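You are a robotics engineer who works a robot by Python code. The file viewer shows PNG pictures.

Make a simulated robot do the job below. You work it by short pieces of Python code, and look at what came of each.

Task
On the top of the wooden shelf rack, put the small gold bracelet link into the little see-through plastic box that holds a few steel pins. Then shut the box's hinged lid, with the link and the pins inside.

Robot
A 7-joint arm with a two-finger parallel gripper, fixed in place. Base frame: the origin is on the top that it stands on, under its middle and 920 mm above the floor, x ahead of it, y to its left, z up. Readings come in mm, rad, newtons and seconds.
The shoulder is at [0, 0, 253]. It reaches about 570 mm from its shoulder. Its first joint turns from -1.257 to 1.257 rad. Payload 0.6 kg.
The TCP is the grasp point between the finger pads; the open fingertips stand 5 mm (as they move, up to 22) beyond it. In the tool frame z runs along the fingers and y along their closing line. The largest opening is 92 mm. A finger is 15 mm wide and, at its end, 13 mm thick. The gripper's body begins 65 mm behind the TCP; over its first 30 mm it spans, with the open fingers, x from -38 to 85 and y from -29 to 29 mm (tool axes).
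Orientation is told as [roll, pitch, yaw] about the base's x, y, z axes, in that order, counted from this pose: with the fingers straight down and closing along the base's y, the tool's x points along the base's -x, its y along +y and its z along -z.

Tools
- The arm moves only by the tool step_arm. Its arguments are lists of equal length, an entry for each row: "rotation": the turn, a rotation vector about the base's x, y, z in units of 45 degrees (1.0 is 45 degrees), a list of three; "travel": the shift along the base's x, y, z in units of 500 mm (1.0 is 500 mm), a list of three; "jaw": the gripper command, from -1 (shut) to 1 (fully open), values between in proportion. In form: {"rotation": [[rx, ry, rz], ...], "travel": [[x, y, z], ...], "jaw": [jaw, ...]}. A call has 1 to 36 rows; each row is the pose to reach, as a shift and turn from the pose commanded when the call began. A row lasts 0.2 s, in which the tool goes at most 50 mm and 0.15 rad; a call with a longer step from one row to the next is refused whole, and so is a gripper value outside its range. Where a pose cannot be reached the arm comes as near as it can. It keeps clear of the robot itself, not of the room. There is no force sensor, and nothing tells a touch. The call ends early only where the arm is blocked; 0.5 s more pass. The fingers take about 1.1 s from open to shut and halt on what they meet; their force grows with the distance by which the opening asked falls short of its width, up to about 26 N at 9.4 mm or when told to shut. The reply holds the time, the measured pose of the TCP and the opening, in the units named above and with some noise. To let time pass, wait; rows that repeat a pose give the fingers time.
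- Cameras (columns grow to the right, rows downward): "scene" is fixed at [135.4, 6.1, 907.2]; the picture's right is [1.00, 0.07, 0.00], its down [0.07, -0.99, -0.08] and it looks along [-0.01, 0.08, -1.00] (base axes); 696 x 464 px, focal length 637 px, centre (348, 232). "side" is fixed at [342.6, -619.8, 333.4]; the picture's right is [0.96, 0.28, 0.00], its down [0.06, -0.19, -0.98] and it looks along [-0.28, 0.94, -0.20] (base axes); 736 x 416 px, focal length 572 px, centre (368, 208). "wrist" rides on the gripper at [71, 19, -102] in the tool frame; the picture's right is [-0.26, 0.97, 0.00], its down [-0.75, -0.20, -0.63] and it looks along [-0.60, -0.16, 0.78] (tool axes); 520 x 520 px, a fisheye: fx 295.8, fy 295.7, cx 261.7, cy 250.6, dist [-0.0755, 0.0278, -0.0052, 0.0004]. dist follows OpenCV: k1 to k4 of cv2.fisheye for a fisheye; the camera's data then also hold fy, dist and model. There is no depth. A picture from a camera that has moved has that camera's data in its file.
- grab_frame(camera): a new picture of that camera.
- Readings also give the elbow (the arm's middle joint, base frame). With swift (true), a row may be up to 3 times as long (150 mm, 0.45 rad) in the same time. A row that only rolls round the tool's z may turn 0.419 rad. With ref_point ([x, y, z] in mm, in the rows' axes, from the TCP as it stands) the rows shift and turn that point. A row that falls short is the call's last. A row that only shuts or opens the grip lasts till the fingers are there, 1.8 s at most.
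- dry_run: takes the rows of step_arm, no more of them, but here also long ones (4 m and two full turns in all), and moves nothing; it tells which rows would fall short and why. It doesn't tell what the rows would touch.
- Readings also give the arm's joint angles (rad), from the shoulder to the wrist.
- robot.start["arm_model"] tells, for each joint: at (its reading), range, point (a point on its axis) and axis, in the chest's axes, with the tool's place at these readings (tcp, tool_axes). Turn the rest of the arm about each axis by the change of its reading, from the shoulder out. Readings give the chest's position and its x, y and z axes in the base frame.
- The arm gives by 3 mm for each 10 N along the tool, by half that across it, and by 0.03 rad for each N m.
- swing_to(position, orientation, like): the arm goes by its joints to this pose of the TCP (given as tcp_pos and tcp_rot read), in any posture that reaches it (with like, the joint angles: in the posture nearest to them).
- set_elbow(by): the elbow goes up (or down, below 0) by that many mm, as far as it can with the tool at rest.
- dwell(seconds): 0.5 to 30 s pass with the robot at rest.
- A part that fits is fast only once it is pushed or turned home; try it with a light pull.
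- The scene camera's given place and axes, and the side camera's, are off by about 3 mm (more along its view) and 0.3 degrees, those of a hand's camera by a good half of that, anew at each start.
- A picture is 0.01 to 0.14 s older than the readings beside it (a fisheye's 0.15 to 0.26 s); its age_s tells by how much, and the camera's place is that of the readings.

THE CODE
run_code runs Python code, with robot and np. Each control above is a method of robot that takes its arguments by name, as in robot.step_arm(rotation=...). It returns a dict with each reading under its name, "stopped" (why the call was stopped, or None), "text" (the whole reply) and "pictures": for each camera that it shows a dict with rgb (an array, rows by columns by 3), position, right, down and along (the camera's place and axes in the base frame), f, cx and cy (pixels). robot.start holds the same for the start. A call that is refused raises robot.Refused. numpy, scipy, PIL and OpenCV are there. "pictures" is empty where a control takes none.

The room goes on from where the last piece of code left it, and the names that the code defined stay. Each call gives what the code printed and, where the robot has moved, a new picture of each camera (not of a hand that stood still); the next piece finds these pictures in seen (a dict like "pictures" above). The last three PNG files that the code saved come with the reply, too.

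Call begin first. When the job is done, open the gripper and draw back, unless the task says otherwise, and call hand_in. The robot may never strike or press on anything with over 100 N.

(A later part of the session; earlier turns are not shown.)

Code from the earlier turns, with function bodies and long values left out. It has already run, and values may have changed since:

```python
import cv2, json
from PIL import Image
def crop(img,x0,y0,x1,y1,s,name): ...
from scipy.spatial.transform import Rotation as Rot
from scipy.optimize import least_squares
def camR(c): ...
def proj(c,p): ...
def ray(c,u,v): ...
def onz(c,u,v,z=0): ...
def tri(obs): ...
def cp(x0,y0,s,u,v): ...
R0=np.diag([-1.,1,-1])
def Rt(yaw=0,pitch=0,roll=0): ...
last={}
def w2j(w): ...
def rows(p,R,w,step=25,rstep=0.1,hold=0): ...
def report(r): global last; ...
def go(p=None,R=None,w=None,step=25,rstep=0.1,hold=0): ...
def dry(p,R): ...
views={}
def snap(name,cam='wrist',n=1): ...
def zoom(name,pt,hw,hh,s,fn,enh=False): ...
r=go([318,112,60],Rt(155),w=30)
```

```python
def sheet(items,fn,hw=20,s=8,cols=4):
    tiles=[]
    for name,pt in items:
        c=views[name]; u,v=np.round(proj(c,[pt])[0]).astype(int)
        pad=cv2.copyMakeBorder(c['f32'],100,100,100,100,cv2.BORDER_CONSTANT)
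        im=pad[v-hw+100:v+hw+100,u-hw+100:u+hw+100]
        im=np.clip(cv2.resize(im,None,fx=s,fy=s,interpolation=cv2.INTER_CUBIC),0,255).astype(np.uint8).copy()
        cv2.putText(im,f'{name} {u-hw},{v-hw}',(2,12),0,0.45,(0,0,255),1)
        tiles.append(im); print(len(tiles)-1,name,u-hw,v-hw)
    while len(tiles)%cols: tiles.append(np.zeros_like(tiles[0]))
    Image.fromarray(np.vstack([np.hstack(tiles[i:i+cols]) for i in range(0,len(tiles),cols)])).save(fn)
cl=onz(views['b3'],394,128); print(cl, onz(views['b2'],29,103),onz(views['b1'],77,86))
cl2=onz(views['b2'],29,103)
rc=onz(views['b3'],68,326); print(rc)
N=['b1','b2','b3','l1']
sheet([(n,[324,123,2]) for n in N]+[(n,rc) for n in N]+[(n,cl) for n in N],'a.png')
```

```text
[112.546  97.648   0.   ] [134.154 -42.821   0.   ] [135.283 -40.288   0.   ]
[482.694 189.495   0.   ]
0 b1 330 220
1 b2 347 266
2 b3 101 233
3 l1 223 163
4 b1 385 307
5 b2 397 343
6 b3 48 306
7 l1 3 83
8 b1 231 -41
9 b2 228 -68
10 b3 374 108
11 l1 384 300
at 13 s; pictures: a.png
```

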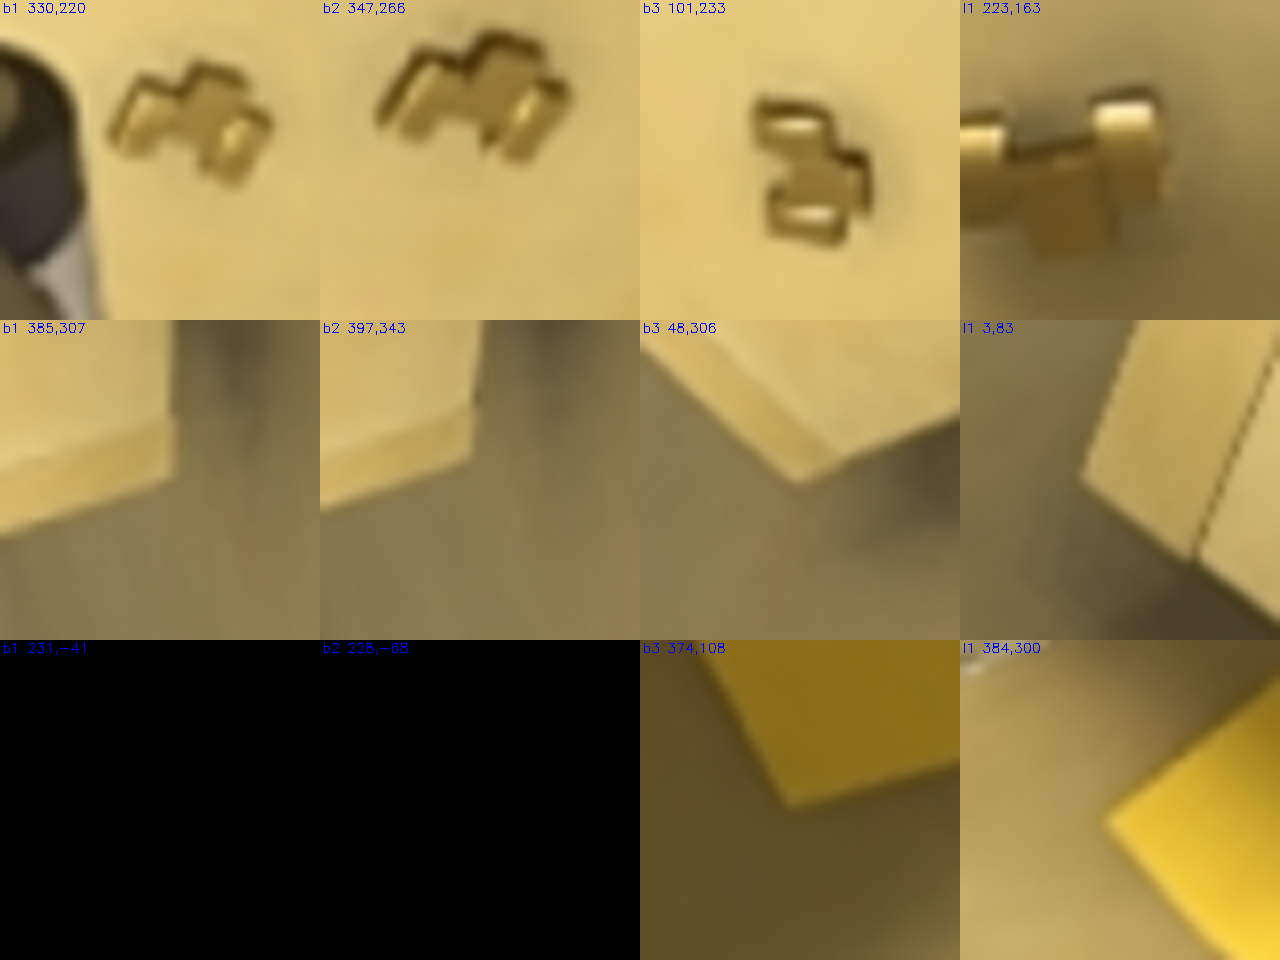

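```python
O={}
def add(pt,view,x0,y0,s,u,v,sig=0.5): O.setdefault(pt,[]).append((view,*cp(x0,y0,s,u,v),sig))
add('link','b1',330,220,8,192,122,.8);add('link','b2',347,266,8,155,97,.8);add('link','b3',101,233,8,172,172,.8);add('link','l1',207,143,10,285,420,.8)
add('rack','b1',385,307,8,172,158);add('rack','b2',397,343,8,150,137);add('rack','b3',48,306,8,160,166);add('rack','l1',3,83,8,120,158)
add('cloth','b3',374,108,8,150,168);add('cloth','l1',384,300,8,143,181)
B1=('b1',175,19,6);B2=('b2',162,19,5);B3=('b3',207,63,6);L1=('l1',333,238,8)
for k,a,b,c_ in [('A1',(793,306),(772,281),(470,687)),('A2',(618,367),(578,350),(368,533)),('B1',(464,299),(400,273),(439,372)),('B2',(275,310),(187,288),(416,172)),('C1',(472,378),(417,365),(342,394)),('C2',(297,413),(215,408),(275,203)),('D2',(270,328),(180,313),(393,168))]:
    add(k,*B1,*a,.6);add(k,*B2,*b,.6);add(k,*B3,*c_,.6)
for k,a,b,c_,d in [('ltf',(995,478),(1015,497),(343,992),(130,642)),('ltn',(262,574),(160,612),(108,280),(788,320)),('lbf',(932,376),(930,368),(416,862),(118,518)),('lbn',(274,467),(190,468),(222,213),(715,214))]:
    add(k,*B1,*a,1.2);add(k,*B2,*b,1.2);add(k,*B3,*c_,1.2);add(k,*L1,*d,1.2)
add('rfn',*B2,135,212,1.5);add('rfn',*B3,525,150,1.5);add('rfn',*B1,235,240,1.5)
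add('rbn',*B2,185,435,1.5);add('rbn',*B3,265,205,1.5)
add('rbf',*B2,932,335,1.5);add('rbf',*B3,440,845,1.5)
def adj(c,off,pv=None):
    c=dict(c); M=camR(c)
    c['position']=c['position']+M.T@off[:3]
    M=Rot.from_rotvec(off[3:6]).as_matrix()@M
    if pv is not None:
        c['position']=c['position']+pv[:3]; M=M@Rot.from_rotvec(pv[3:]).as_matrix()
    c['right'],c['down'],c['along']=M
    return c
def BA(zprior):
    vs=sorted({o[0] for v in O.values() for o in v}); ks=list(O)
    X0=[tri([(views[o[0]],o[1],o[2]) for o in O[k]])[0] for k in ks]
    def un(x): return x[:6],x[6:6+6*len(vs)].reshape(-1,6),x[6+6*len(vs):].reshape(-1,3)
    def res(x):
        off,pv,X=un(x); cs={v:adj(views[v],off,pv[i]) for i,v in enumerate(vs)}
        r=[off[:3]/2,off[3:]/0.004,(pv[:,:3]/0.4).ravel(),(pv[:,3:]/0.0015).ravel()]
        for k,p in zip(ks,X):
            for v,u,w,s in O[k]: r.append((proj(cs[v],p)[0]-[u,w])/s)
            if k in zprior: r.append([(p[2]-zprior[k][0])/zprior[k][1]])
        return np.concatenate(r)
    s=least_squares(res,np.concatenate([np.zeros(6+6*len(vs)),np.ravel(X0)]),x_scale='jac')
    off,pv,X=un(s.x); cov=np.linalg.inv(s.jac.T@s.jac); sd=np.sqrt(np.diag(cov))
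    print('off',off,'sd',sd[:6],'cost',s.cost,len(s.fun)-len(s.x)); print(dict(zip(vs,pv)))
    for k,p,e in zip(ks,X,un(sd)[2]): print(k,p,e)
    return off,dict(zip(vs,pv)),dict(zip(ks,X))
off,pv,X=BA({})
off,pv,X=BA({'rack':(0,.5),'cloth':(1,1),'link':(2,.5)})
```

```text
off [ 1.555  1.393  1.084  0.001 -0.003 -0.   ] sd [0.481 1.351 1.619 0.003 0.003 0.003] cost 40.71962683838094 57
{'b1': array([-0.152, -1.214, -0.066,  0.003, -0.001, -0.001]), 'b2': array([ 0.195,  1.051,  0.899, -0.003,  0.002, -0.002]), 'b3': array([-0.194,  0.228, -0.208, -0.   , -0.001,  0.002]), 'l1': array([ 0.152, -0.065, -0.625,  0.001,  0.001,  0.001])}
link [323.224 126.98    0.115] [0.632 0.526 2.29 ]
rack [485.976 193.066  -2.12 ] [1.815 1.321 2.552]
cloth [112.962  99.911   1.912] [1.069 0.723 2.548]
A1 [186.637 113.735  -0.793] [0.502 0.655 3.014]
A2 [190.058  94.18   -0.607] [0.486 0.466 2.926]
B1 [178.201  80.535  -0.523] [0.523 0.432 2.883]
B2 [173.426  60.996  -2.249] [0.563 0.485 2.858]
C1 [187.46   79.37    0.381] [0.489 0.415 2.862]
C2 [186.405  59.609  -3.088] [0.506 0.475 2.866]
D2 [175.432  59.852  -1.334] [0.551 0.487 2.843]
ltf [203.559 123.862  31.808] [0.547 0.594 2.353]
ltn [197.484  57.079  31.306] [0.533 0.504 2.337]
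lbf [195.907 124.262  11.521] [0.573 0.639 2.486]
lbn [189.913  57.8    10.203] [0.58  0.539 2.466]
rfn [164.203  60.741   6.962] [0.78  0.698 3.788]
rbn [186.903  58.233   6.663] [0.752 0.74  3.838]
rbf [193.448 125.495   8.035] [0.929 1.795 5.056]
off [ 1.639  2.153  0.2    0.002 -0.002 -0.   ] sd [0.479 0.704 1.007 0.002 0.003 0.003] cost 42.58847248730115 60
{'b1': array([-0.145, -1.18 , -0.01 ,  0.003, -0.   , -0.001]), 'b2': array([ 0.199,  1.066,  0.99 , -0.003,  0.002, -0.002]), 'b3': array([-0.15 ,  0.156, -0.144,  0.   , -0.001,  0.002]), 'l1': array([ 0.096, -0.043, -0.788,  0.001,  0.002,  0.001])}
link [323.241 126.832   1.79 ] [0.598 0.515 0.442]
rack [485.312 192.5    -0.136] [1.474 1.135 0.459]
cloth [112.632 100.302   2.093] [0.927 0.681 0.779]
A1 [186.801 113.723   0.507] [0.48  0.64  1.927]
A2 [190.209  94.174   0.69 ] [0.467 0.462 1.816]
B1 [178.348  80.539   0.754] [0.493 0.431 1.77 ]
B2 [173.562  61.005  -0.963] [0.53  0.477 1.745]
C1 [187.603  79.369   1.671] [0.468 0.414 1.743]
C2 [186.536  59.612  -1.778] [0.484 0.467 1.747]
D2 [175.567  59.861  -0.047] [0.52  0.479 1.726]
ltf [203.741 123.906  32.952] [0.536 0.581 1.082]
ltn [197.625  57.08   32.443] [0.522 0.497 1.081]
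lbf [196.092 124.301  12.663] [0.557 0.625 1.225]
lbn [190.057  57.806  11.338] [0.564 0.532 1.218]
rfn [164.333  60.757   8.216] [0.751 0.694 3.073]
rbn [187.026  58.237   7.953] [0.74  0.734 3.133]
rbf [193.608 125.48    9.335] [0.924 1.777 4.472]
at 13 s; pictures: none, as the robot has not moved
```

```python
c=adj(views['l1'],off,pv['l1'])
pts={k:onz(c,*cp(207,143,10,*uv),z) for k,uv,z in [('fl',(135,355),1),('fr',(405,310),1),('bl',(163,487),2.5),('br',(414,452),2.5),('ml',(253,528),2.5),('mr',(352,512),2.5)]}
print(pts)
for a,b in [('fl','fr'),('bl','br'),('fl','bl'),('fr','br')]:
    d=pts[b]-pts[a]; print(a,b,np.linalg.norm(d[:2]),np.degrees(np.arctan2(d[1],d[0])))
print('center of side pieces',np.mean([pts[k] for k in ['fl','fr','bl','br']],0))
for i in range(4):
    g=robot.grab_frame(camera='wrist'); print(g['pictures']['wrist']['position'],g['pictures']['wrist']['along'],g['pictures']['wrist']['age_s'],g.get('time_s'),g.get('tcp_pos'))
```

```text
{'fl': array([332.382, 131.268,   1.   ]), 'fr': array([323.882, 117.195,   1.   ]), 'bl': array([325.188, 135.596,   2.5  ]), 'br': array([316.916, 122.57 ,   2.5  ]), 'ml': array([319.463, 133.434,   2.5  ]), 'mr': array([316.301, 128.138,   2.5  ])}
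fl fr 16.44143205750941 -121.13176279252417
bl br 15.43126769684958 -122.41615998471838
fl bl 8.395961795278938 148.9688703588993
fr br 8.798772169425007 142.3469648087542
center of side pieces [324.592 126.657   1.75 ]
[375.3  65.7 160.9] [-0.481  0.403 -0.779] 0.237 None None
[375.3  65.7 160.9] [-0.481  0.403 -0.779] 0.237 None None
[375.3  65.7 160.9] [-0.481  0.403 -0.779] 0.237 None None
[375.3  65.7 160.9] [-0.481  0.403 -0.779] 0.237 None None
at 13 s; pictures: none, as the robot has not moved
```

```python
r=go([323.5,127,50],Rt(148.3),w=30)
r=go([323.5,127,35],Rt(148.3),w=30,step=8,hold=2)
c=snap('l2',n=6)
zoom('l2',[323.5,127,8],75,55,7,'a.png')
c=snap('s3','side',n=6)
zoom('s3',[323.5,127,18],45,40,10,'c.png')
```

```text
t 13.7 tcp [323.4 127.2  49. ] rot [  0.286  -0.172 148.396] w 29.5 stopped None | cmd [323.5 127.   50. ] [  0.    0.  148.3]
t 14.6 tcp [322.9 126.9  35.5] rot [  0.286  -0.057 148.396] w 29.5 stopped None | cmd [323.5 127.   35. ] [  0.    0.  148.3]
l2 a.png origin 185 148 scale 7
s3 c.png origin 466 293 scale 10
at 15 s; pictures: scene, wrist, side, a.png, c.png
```

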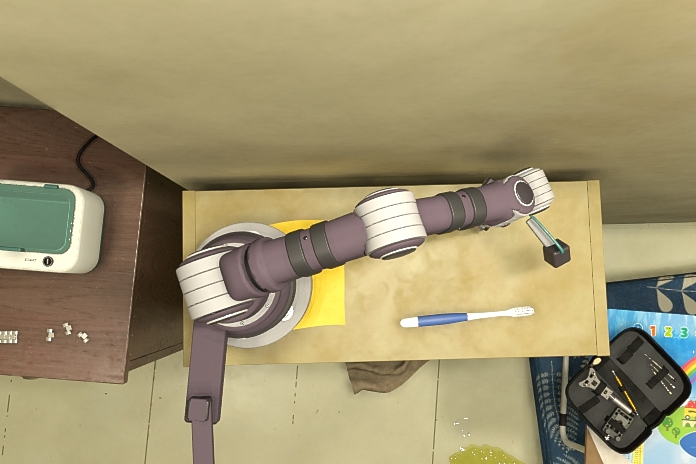

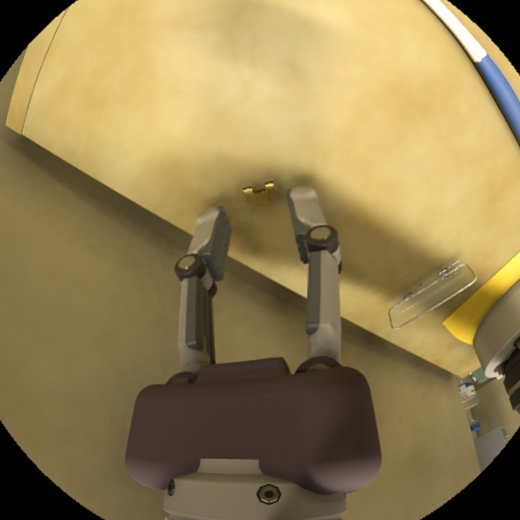

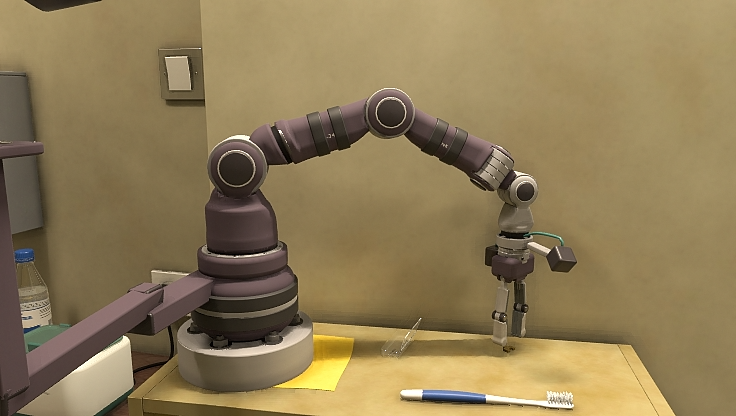

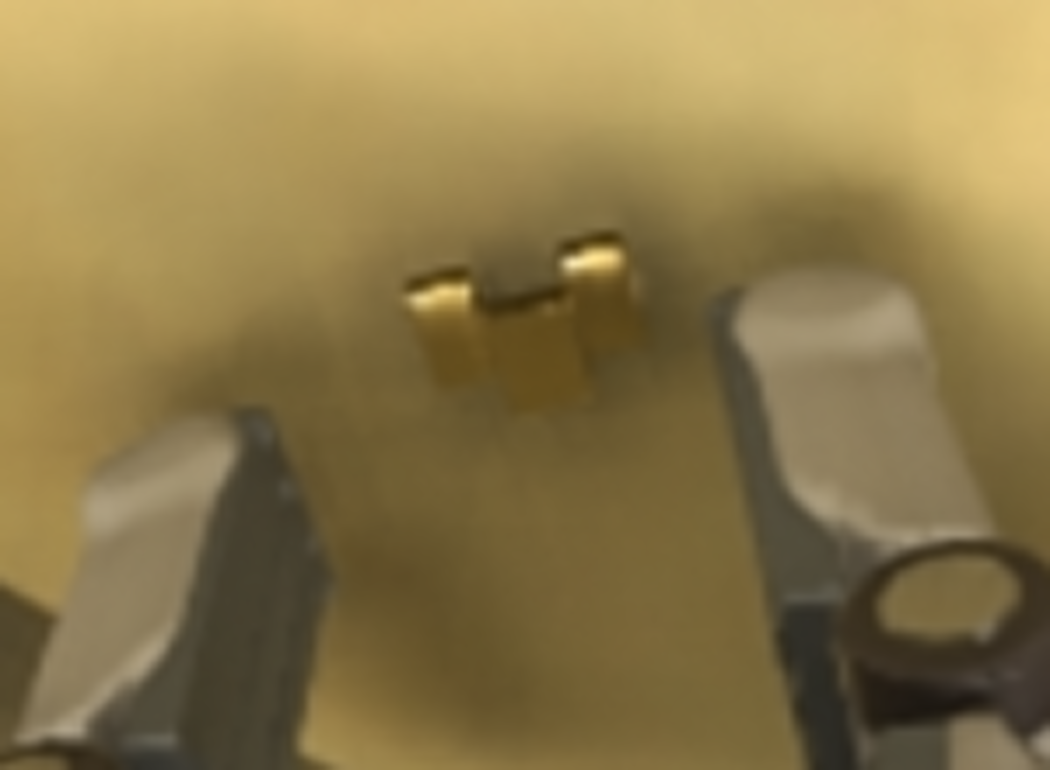

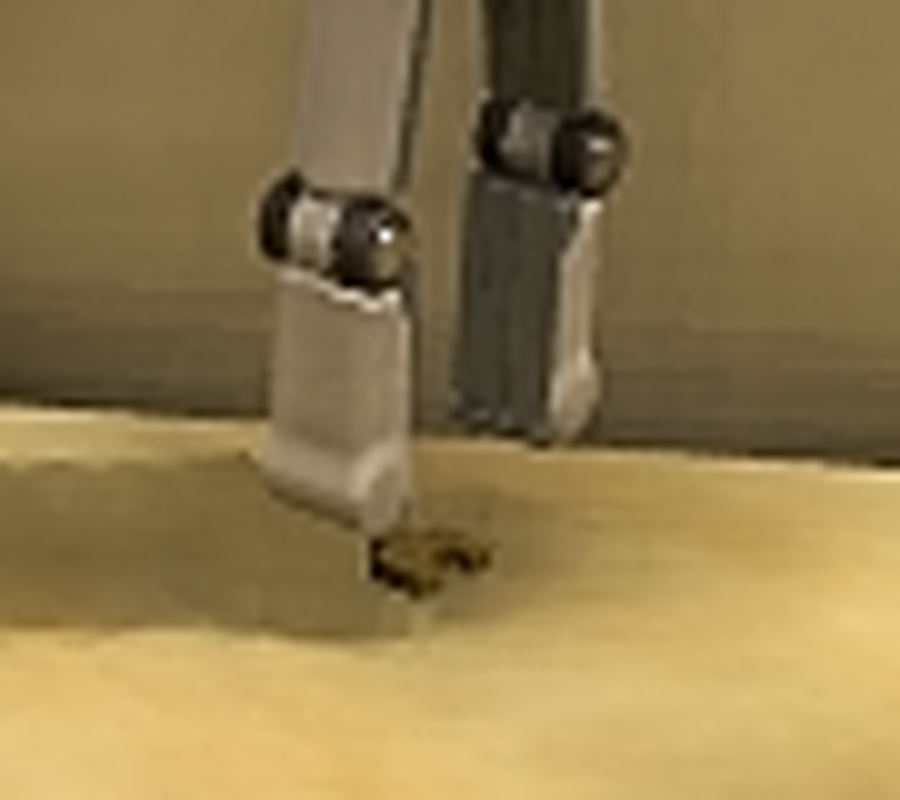

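```python
def toolpose(r):
    return np.array(r['tcp_pos']),Rot.from_euler('xyz',r['tcp_rot']).as_matrix()@R0
tp,TR=toolpose(last)
c=adj(views['l2'],off)
print('cam in tool',TR.T@(c['position']-tp), TR.T@(views['l2']['position']-tp))
for sy in (-1,1):
    for sx in (1,-1):
        p=tp+TR@np.array([sx*7.5,sy*15,21.5])
        print(sx,sy,(proj(c,p)[0]-[185,148]+.5)*7,(proj(views['l2'],p)[0]-[185,148]+.5)*7)
# pad corners seen: intersect with plane x=+-7.5 in the tool frame
def ontool(c,u,v,ax,val):
    o=TR.T@(c['position']-tp); d=TR.T@ray(c,u,v); return o+d*(val-o[ax])/d[ax]
for nm,uv,x in [('Lfront',(268,410),7.5),('Lback',(333,565),-7.5),('Rfront',(712,300),7.5)]:
    print(nm,ontool(c,*cp(185,148,7,*uv),0,x),ontool(c,*cp(185,148,7,*uv),1,-15 if nm[0]=='L' else 15))
pts={k:onz(c,*cp(185,148,7,*uv),z) for k,uv,z in [('fl',(405,287),1),('fr',(620,230),1),('bl',(440,392),2.5),('br',(648,340),2.5),('ml',(515,415),2.5),('mr',(595,398),2.5)]}
for k,p in pts.items(): print(k,p,TR.T@(p-tp))
```

```text
cam in tool [  68.529   19.929 -101.672] [  70.697   18.818 -100.478]
1 -1 [273.902 363.837] [302.446 398.375]
-1 -1 [341.485 538.639] [369.182 572.137]
1 1 [703.774 260.065] [733.558 296.055]
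-1 1 [750.959 445.871] [779.164 480.573]
Lfront [  7.5   -14.633  14.967] [  6.852 -15.     16.205]
Lback [ -7.5   -15.333  18.224] [ -6.782 -15.     17.092]
Rfront [ 7.5   15.134 15.51 ] [ 5.797 15.    18.779]
fl [330.427 130.529   1.   ] [ 4.544 -7.208 34.46 ]
fr [322.161 116.396   1.   ] [ 4.91   9.161 34.541]
bl [323.054 134.8     2.5  ] [-3.975 -6.974 32.97 ]
br [314.844 120.995   2.5  ] [-3.734  9.086 33.05 ]
ml [317.57  132.453   2.5  ] [-7.416 -2.102 32.997]
mr [314.213 127.265   2.5  ] [-7.556  4.077 33.028]
at 15 s; pictures: none, as the robot has not moved
```

```python
r=go([323.3,126.8,35],w=24,hold=2)
r=go([323.3,126.8,25],step=3,hold=2)
c=snap('l3',n=6)
zoom('l3',[323.5,127,4],60,45,8,'a.png')
c=snap('s4','side',n=6)
zoom('s4',[323.5,127,12],35,30,12,'c.png')
```

```text
t 15.6 tcp [322.9 126.9  35.4] rot [  0.286  -0.057 148.396] w 23.6 stopped None | cmd [323.3 126.8  35. ] [  0.    0.  148.3]
t 16.9 tcp [322.4 127.4  26.2] rot [  0.286  -0.057 148.396] w 23.6 stopped None | cmd [323.3 126.8  25. ] [  0.    0.  148.3]
l3 a.png origin 200 164 scale 8
s4 c.png origin 476 307 scale 12
at 17 s; pictures: scene, wrist, side, a.png, c.png
```

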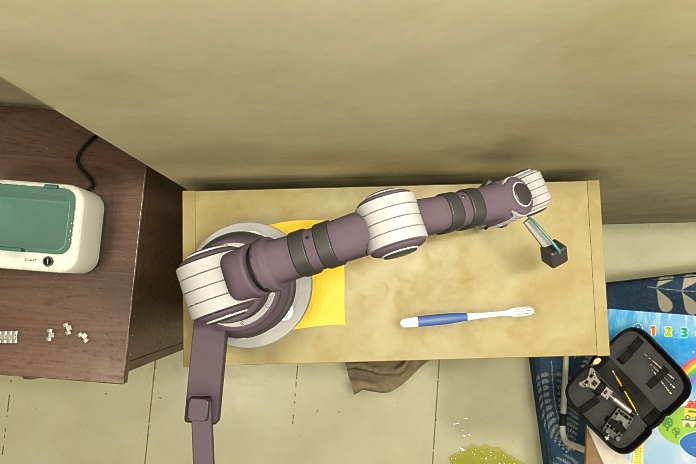

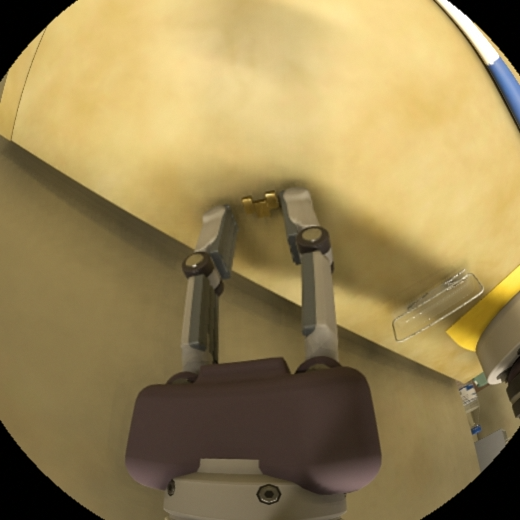

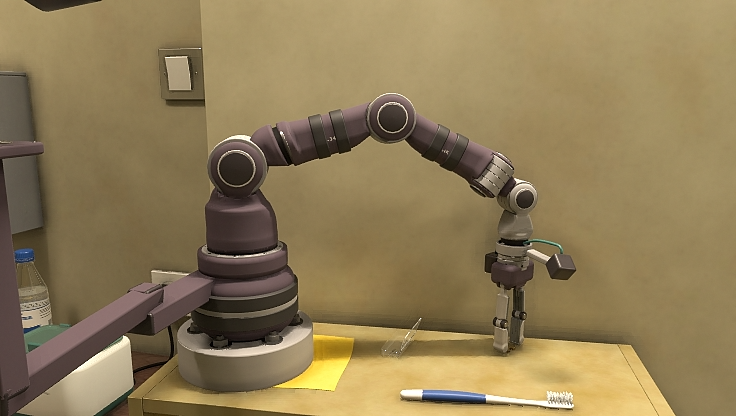

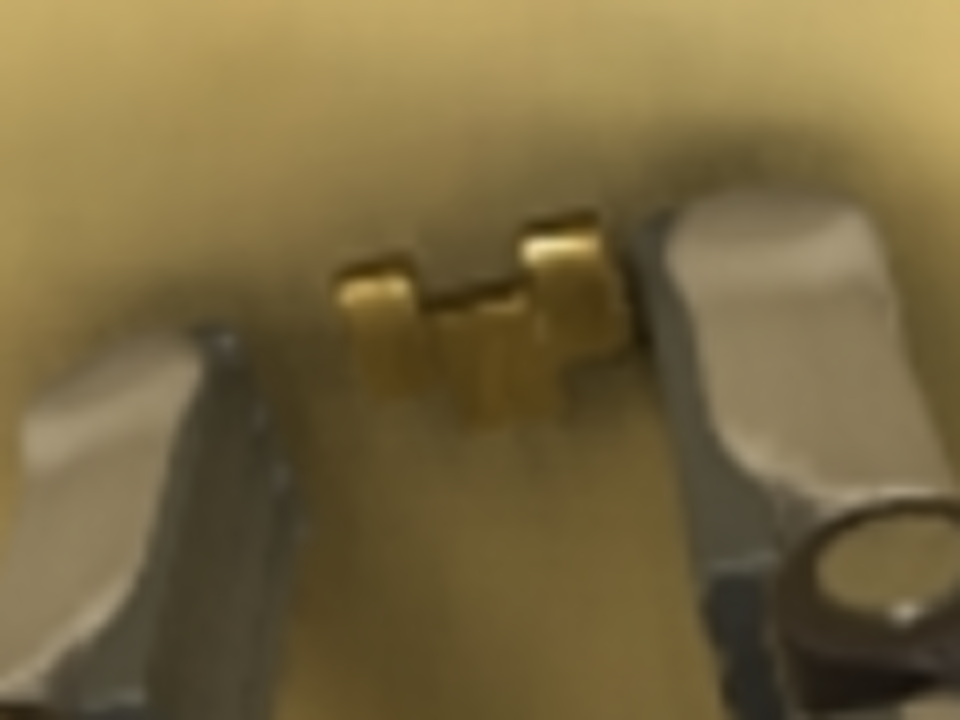

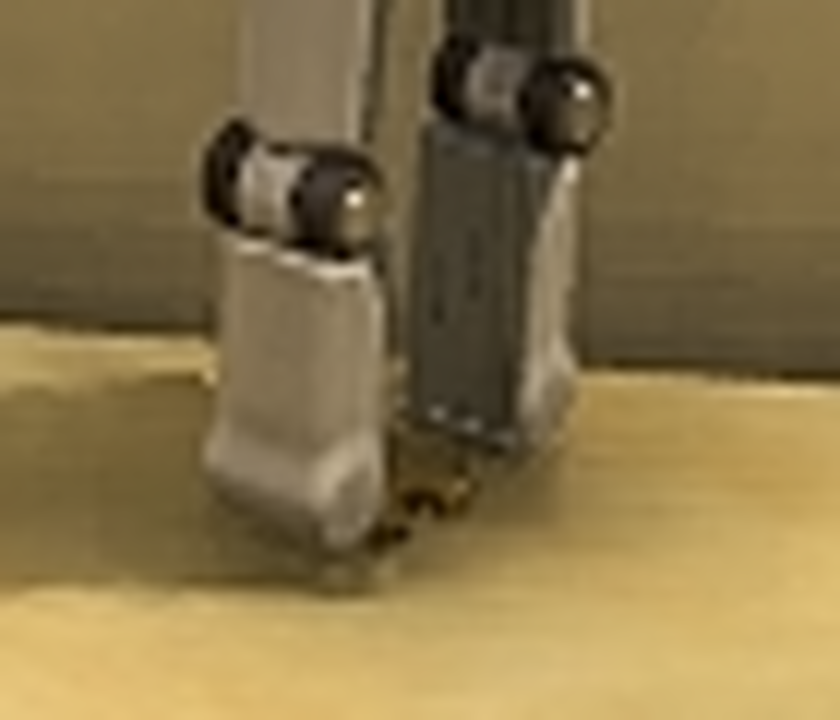

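```python
r=go([322.8,125.5,22.2],step=1.5,hold=2)
c=snap('l4',n=6)
zoom('l4',[323.5,127,4],60,45,8,'a.png')
c=snap('s5','side',n=6)
zoom('s5',[323.5,127,12],35,30,12,'c.png')
```

```text
t 18.0 tcp [323.2 125.9  22.1] rot [  0.286  -0.057 148.396] w 23.6 stopped None | cmd [322.8 125.5  22.2] [  0.    0.  148.3]
l4 a.png origin 197 172 scale 8
s5 c.png origin 476 307 scale 12
at 18 s; pictures: scene, wrist, side, a.png, c.png
```

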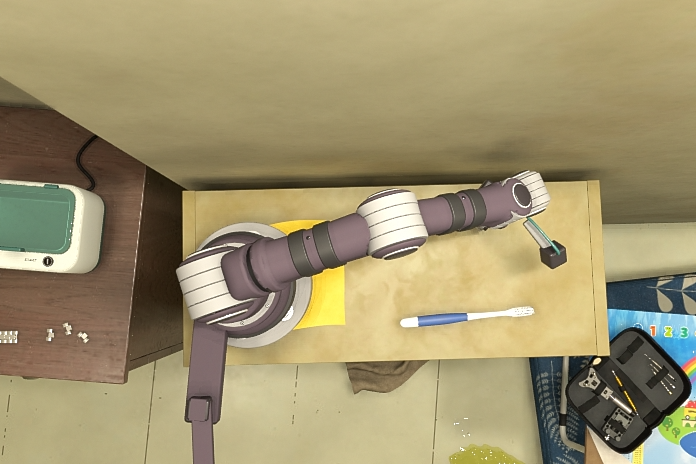

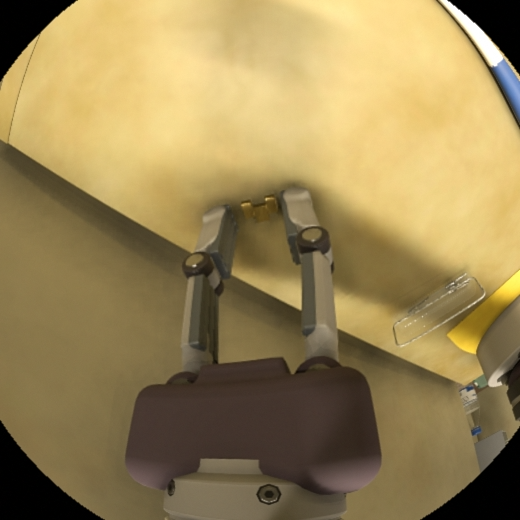

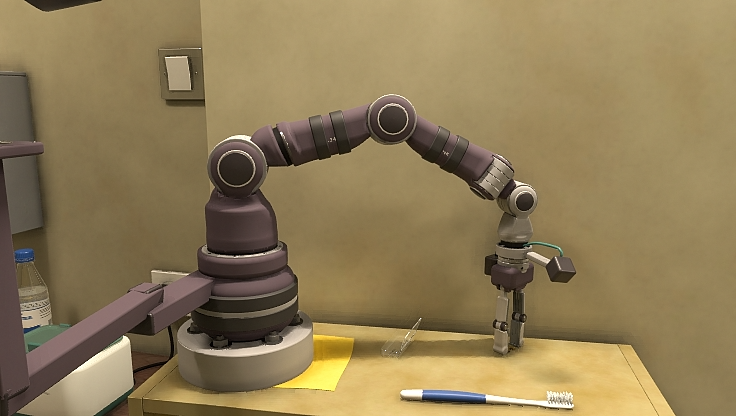

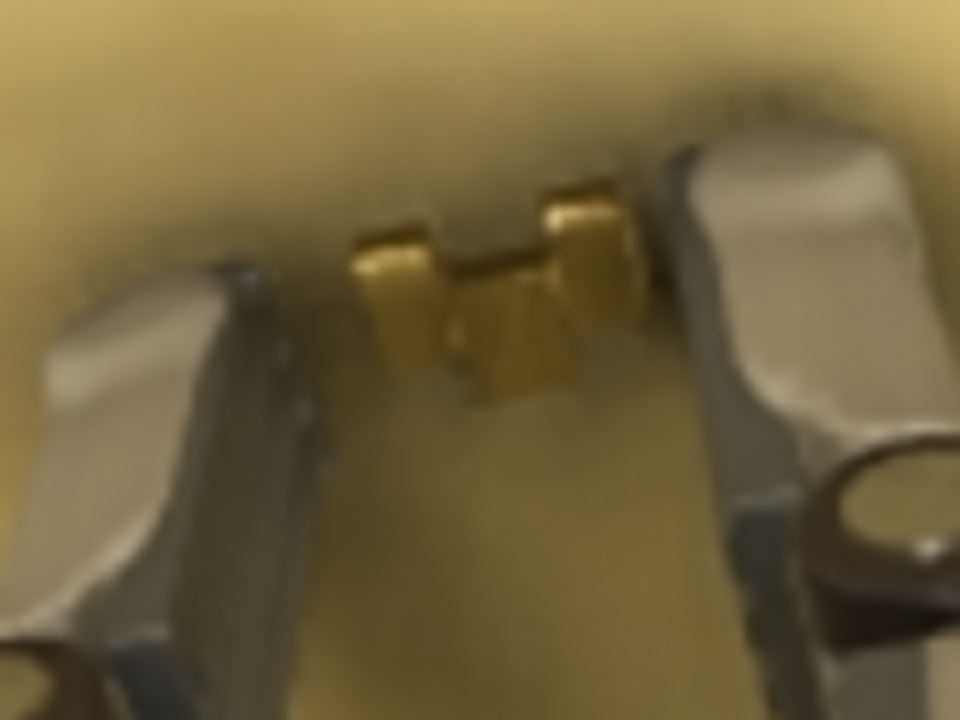

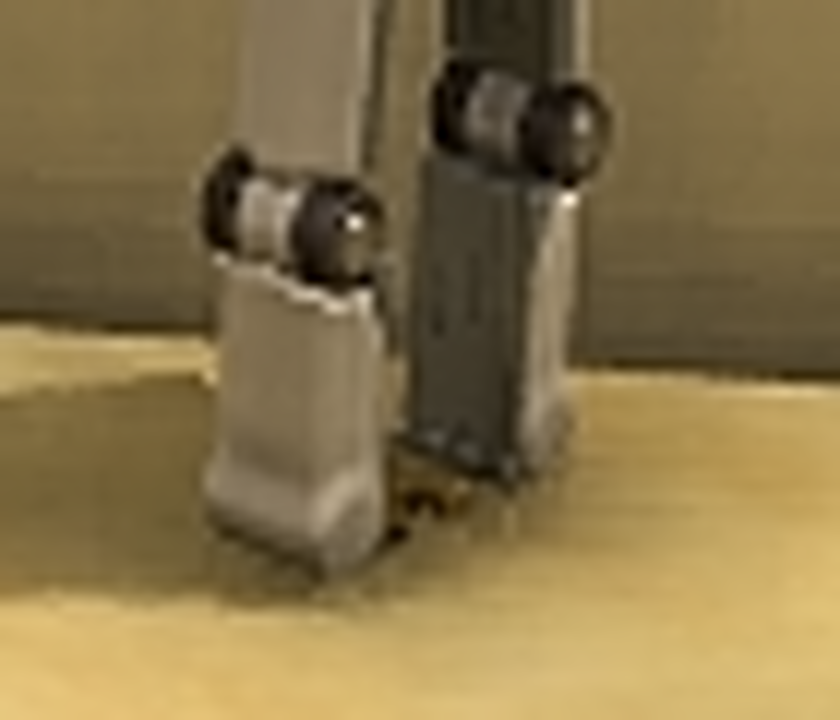

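```python
r=go(w=19,hold=1)
r=go(w=11,hold=3)
c=snap('l5',n=6)
zoom('l5',[323.5,127,4],60,45,8,'a.png')
c=snap('s6','side',n=6)
zoom('s6',[323.5,127,12],35,30,12,'c.png')
```

```text
t 19.0 tcp [323.2 125.9  22.1] rot [  0.286  -0.057 148.396] w 19.0 stopped None | cmd [322.8 125.5  22.2] [  0.    0.  148.3]
t 20.4 tcp [323.2 125.9  22.1] rot [  0.286  -0.057 148.396] w 16.1 stopped None | cmd [322.8 125.5  22.2] [  0.    0.  148.3]
l5 a.png origin 197 172 scale 8
s6 c.png origin 476 307 scale 12
at 20 s; pictures: scene, wrist, side, a.png, c.png
```

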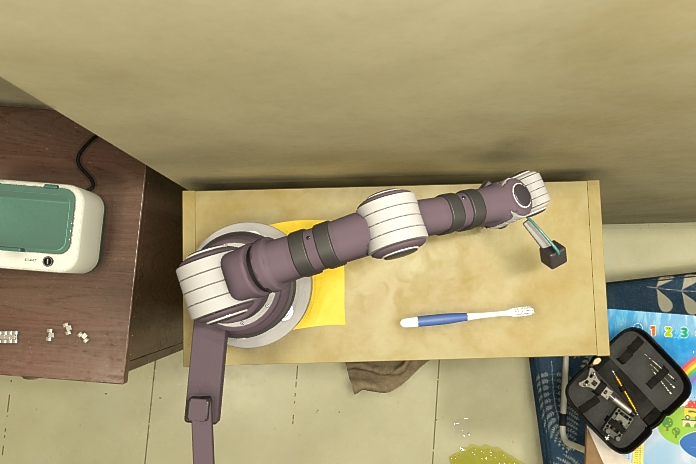

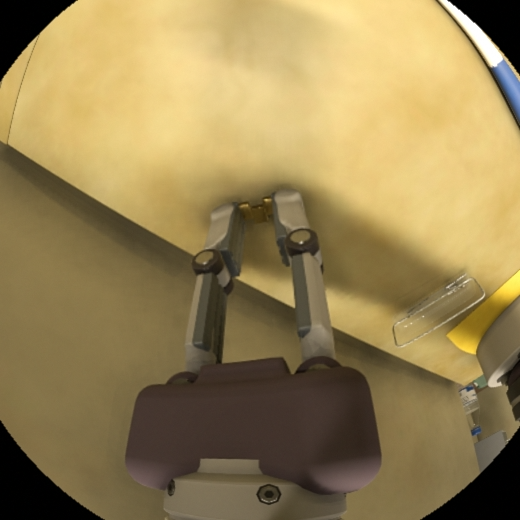

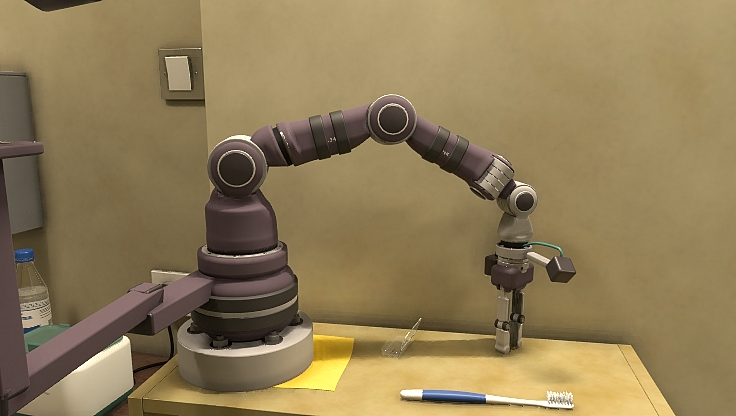

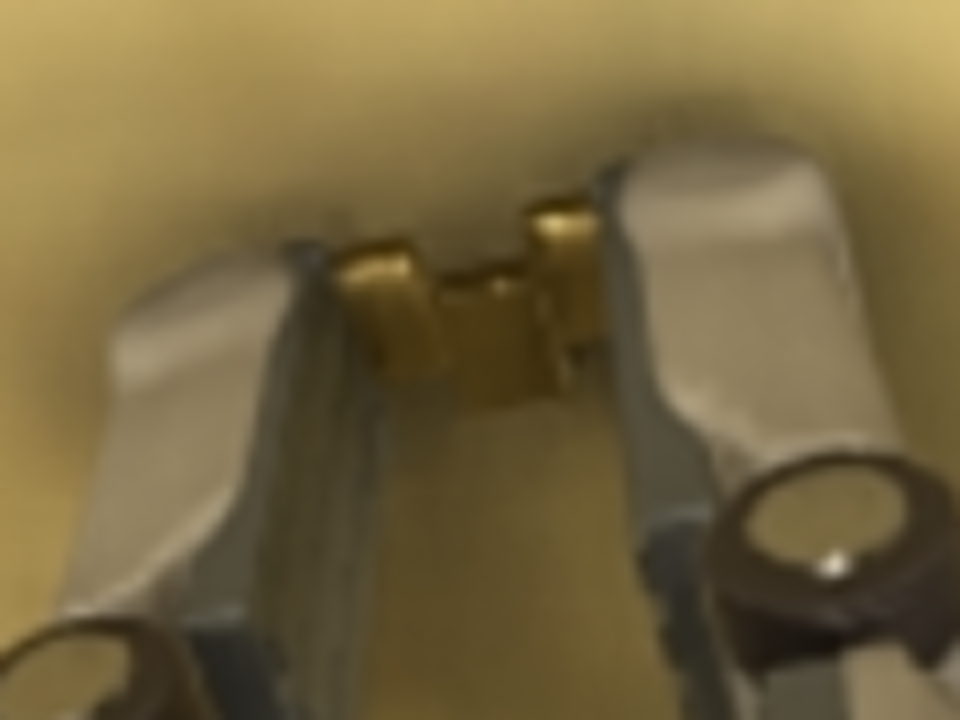

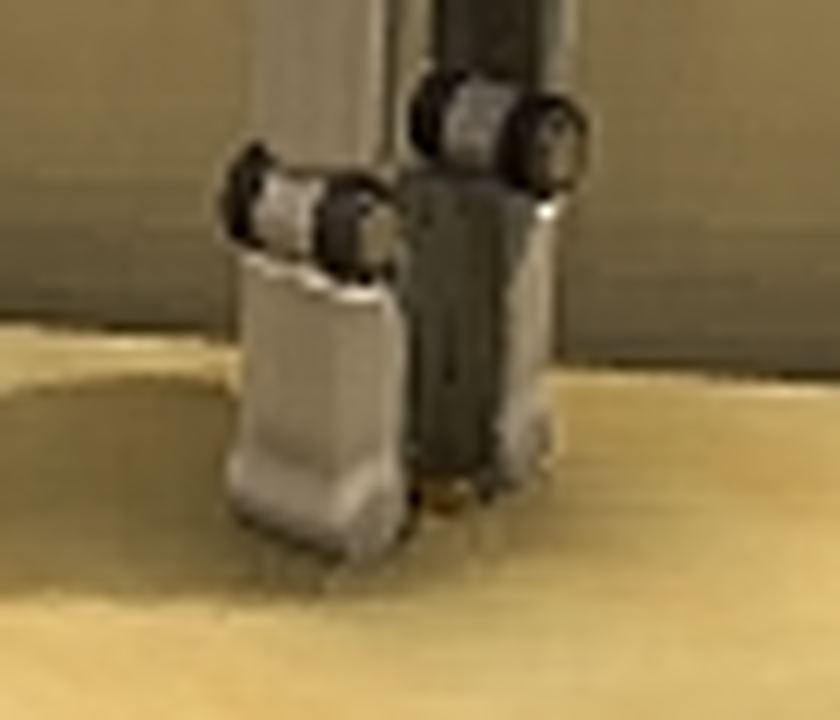

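```python
r=go([322.8,125.5,34],step=3,hold=1)
c=snap('l6',n=4)
tp,TR=toolpose(last)
zoom('l6',tp-[0,0,19],60,45,8,'a.png')
c=snap('s7','side',n=6)
zoom('s7',[323.5,127,16],35,30,12,'c.png')
```

```text
t 21.7 tcp [321.8 124.8  34.3] rot [  0.286  -0.057 148.396] w 16.1 stopped None | cmd [322.8 125.5  34. ] [  0.    0.  148.3]
l6 a.png origin 203 169 scale 8
s7 c.png origin 476 304 scale 12
at 22 s; pictures: scene, wrist, side, a.png, c.png
```

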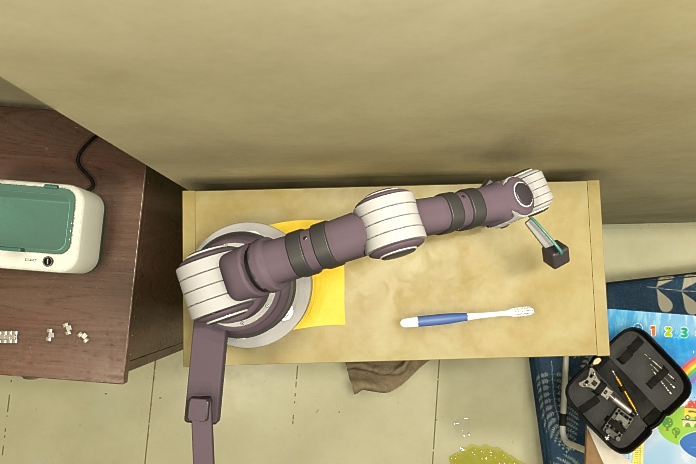

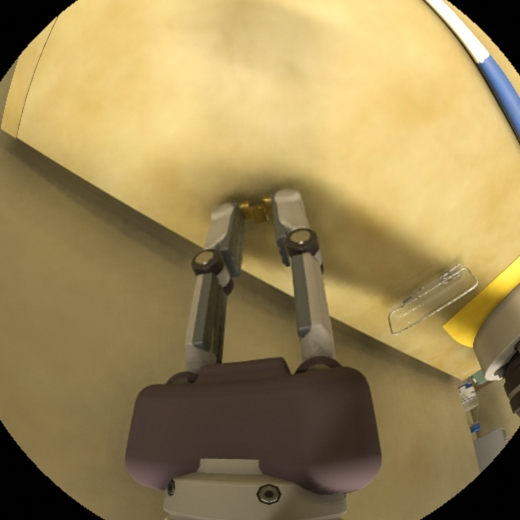

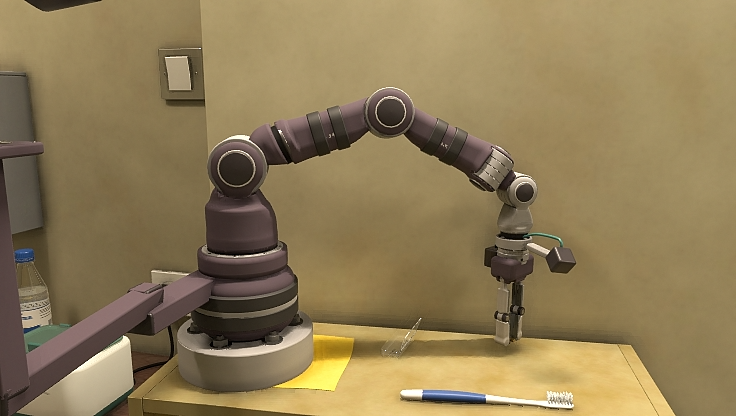

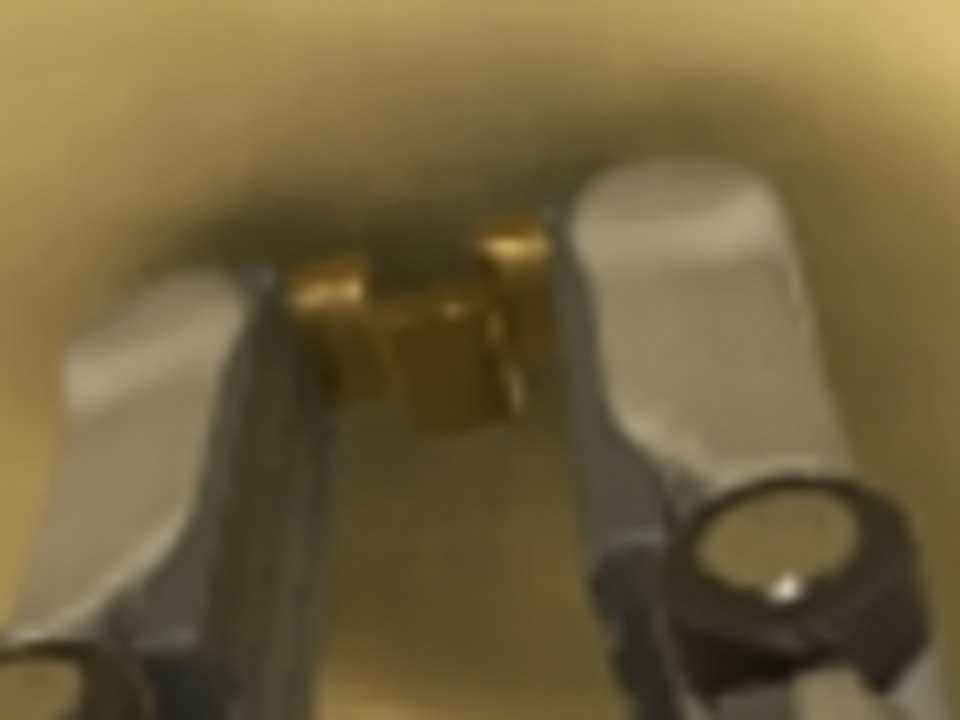

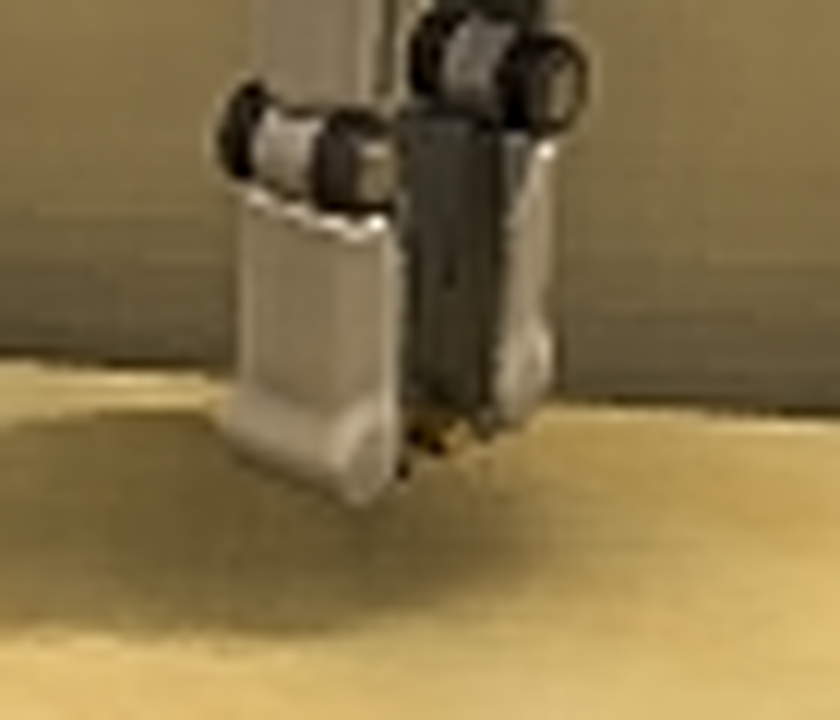

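```python
r=go([320,118,72],step=12)
r=go([260,85,72],Rt(75),step=12,rstep=0.1)
print(dry([178,93,72],Rt(-5.5)))
r=go([177,93,72],Rt(-5.5),step=12,rstep=0.1,hold=2)
print(r['joint angles'])
c=snap('b4',n=6)
zoom('b4',[180,93,15],90,65,6,'a.png')
zoom('b4',[180,93,15],90,65,6,'b.png',3)
```

```text
t 22.9 tcp [319.8 119.1  71.5] rot [  0.286  -0.057 148.396] w 16.1 stopped None | cmd [320. 118.  72.] [  0.    0.  148.3]
t 26.1 tcp [261.   85.8  71.5] rot [-0.172 -0.115 75.115] w 16.1 stopped None | cmd [260.  85.  72.] [ 0.  0. 75.]
every row is in reach
t 29.6 tcp [176.2  93.9  73.2] rot [-0.286 -0.115 -5.271] w 16.1 stopped None | cmd [177.  93.  72.] [ 0.   0.  -5.5]
[-0.211, 0.433, 0.349, 2.278, 0.164, 0.45, 0.55]
b4 a.png origin 170 118 scale 6
b4 b.png origin 170 118 scale 6
at 30 s; pictures: scene, wrist, side, a.png, b.png
```

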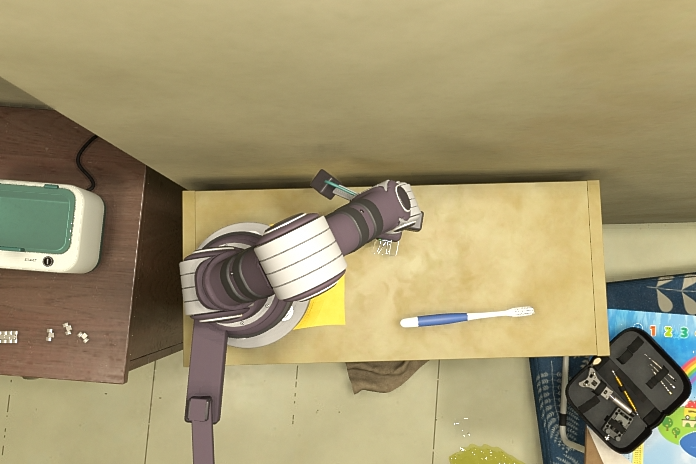

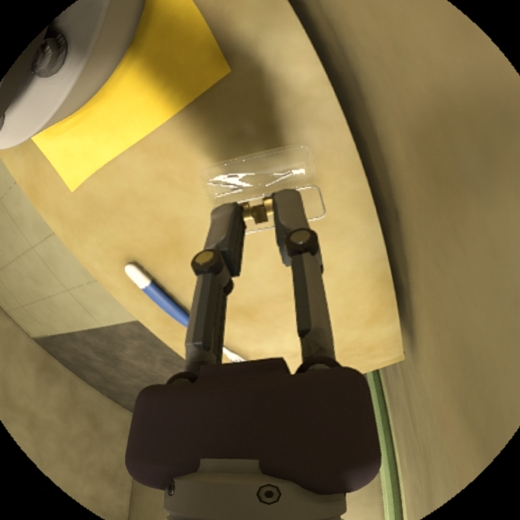

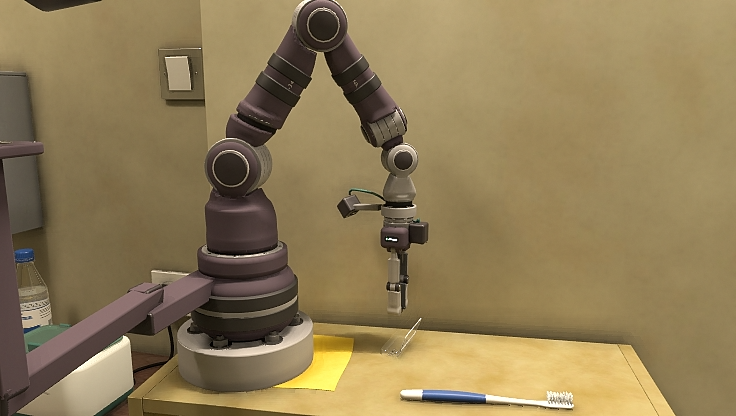

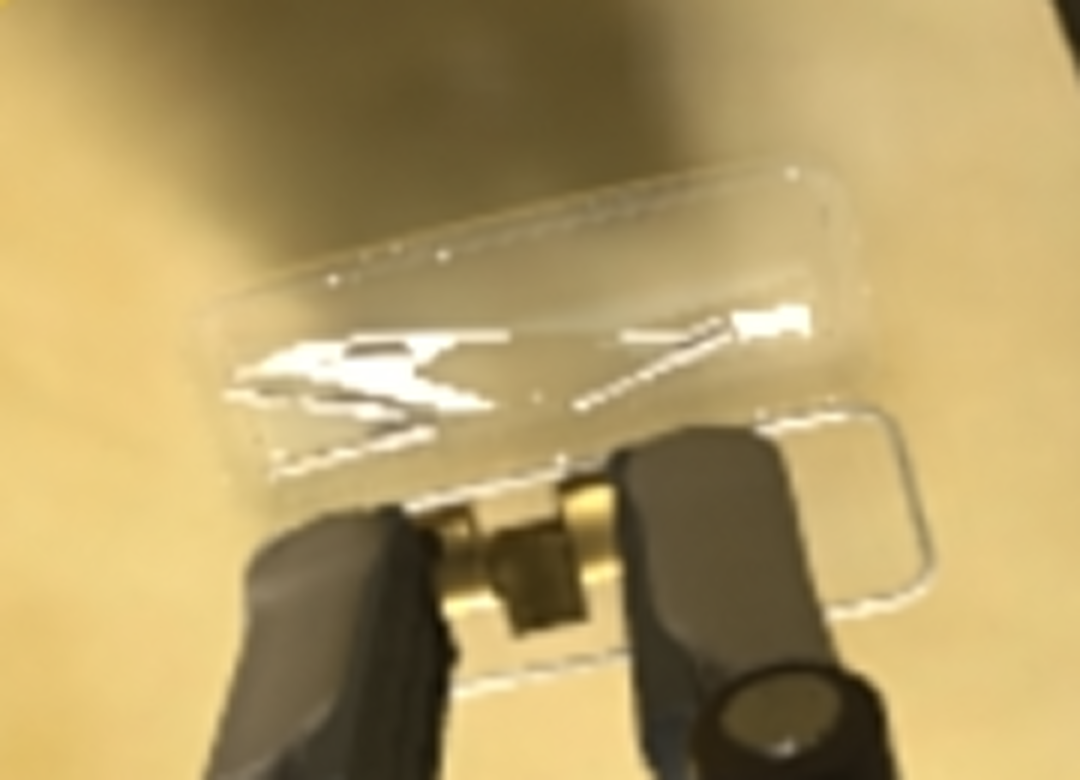

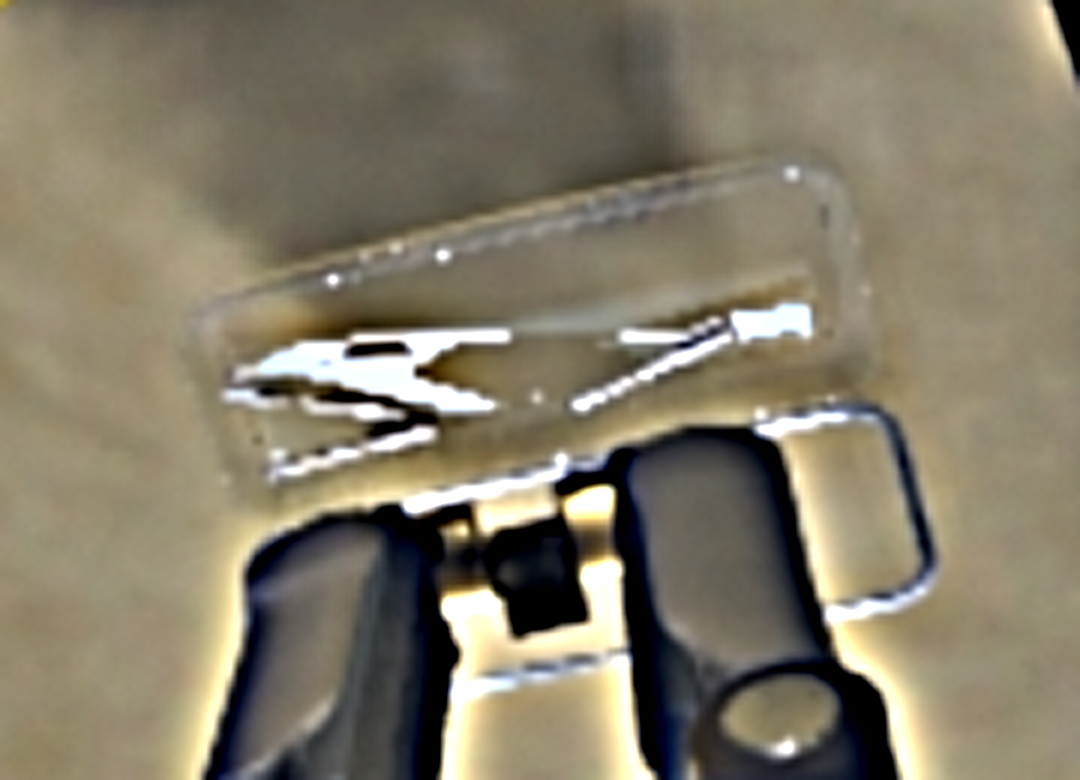

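```python
B4=('b4',170,118,6)
add('A2',*B4,574,408,.6);add('C1',*B4,437,432,.6);add('C2',*B4,270,474,.6);add('B1',*B4,412,348,.7)
add('ltf',*B4,926,588,1.2);add('lbf',*B4,886,413,1.2);add('rfn',*B4,195,315,1.5)
add('rff',*B4,830,165,1.5);add('rff',*B2,895,103,1.5);add('rff',*B1,895,150,1.5)
add('rbf',*B4,870,372,1.5)
add('link','l2',185,148,7,530,325,.8)
zp={'rack':(0,.5),'cloth':(1,1),'link':(2,.5)}
for k in ['A1','A2','B1','B2','C1','C2','D2']: zp[k]=(2,1)
off,pv,X=BA(zp)
r=go([177,96,48],step=6,hold=2)
c=snap('b5',n=6)
zoom('b5',[180,93,15],100,70,5,'a.png')
zoom('b5',[180,93,15],100,70,5,'b.png',3)
c=snap('s8','side',n=6)
zoom('s8',[185,90,20],40,35,12,'c.png',1.5)
```

```text
off [ 1.369  2.174  1.043  0.001 -0.003 -0.   ] sd [0.458 0.606 0.88  0.002 0.002 0.003] cost 55.36795337569418 88
{'b1': array([-0.06 , -1.149,  0.026,  0.003, -0.   , -0.001]), 'b2': array([ 0.272,  1.104,  1.282, -0.003,  0.003, -0.002]), 'b3': array([-0.125,  0.234, -0.131, -0.   , -0.   ,  0.002]), 'b4': array([-0.204, -0.08 , -0.369, -0.   , -0.001, -0.   ]), 'l1': array([-0.15 , -0.195, -0.724,  0.001,  0.001,  0.   ]), 'l2': array([ 0.267,  0.085, -0.064, -0.   ,  0.001,  0.   ])}
link [322.698 126.524   1.987] [0.46  0.416 0.421]
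rack [484.187 192.018  -0.112] [1.306 1.023 0.455]
cloth [113.285 100.351   2.199] [0.837 0.626 0.754]
A1 [186.997 113.163   1.92 ] [0.421 0.443 0.855]
A2 [190.408  93.854   2.245] [0.409 0.359 0.706]
B1 [178.576  80.352   1.674] [0.436 0.385 0.716]
B2 [173.936  61.173   1.419] [0.473 0.439 0.814]
C1 [187.86   79.204   2.673] [0.417 0.37  0.701]
C2 [186.593  59.791   1.472] [0.435 0.419 0.708]
D2 [175.912  59.994   1.764] [0.467 0.439 0.813]
ltf [204.118 123.581  33.39 ] [0.487 0.464 0.886]
ltn [197.879  57.134  32.786] [0.491 0.477 0.989]
lbf [196.478 124.402  12.459] [0.503 0.502 1.005]
lbn [190.357  57.844  11.745] [0.526 0.512 1.138]
rfn [164.539  60.692   6.294] [0.632 0.639 1.964]
rbn [187.244  58.366   9.268] [0.711 0.711 2.962]
rbf [193.9   125.395   8.901] [0.768 0.824 2.136]
rff [171.172 127.758   5.557] [0.719 0.794 2.785]
t 31.1 tcp [177.7  96.2  47.9] rot [-0.286 -0.115 -5.271] w 16.1 stopped None | cmd [177.  96.  48.] [ 0.   0.  -5.5]
b5 a.png origin 156 134 scale 5
b5 b.png origin 156 134 scale 5
s8 c.png origin 364 295 scale 12
at 31 s; pictures: scene, wrist, side, a.png, b.png, c.png
```

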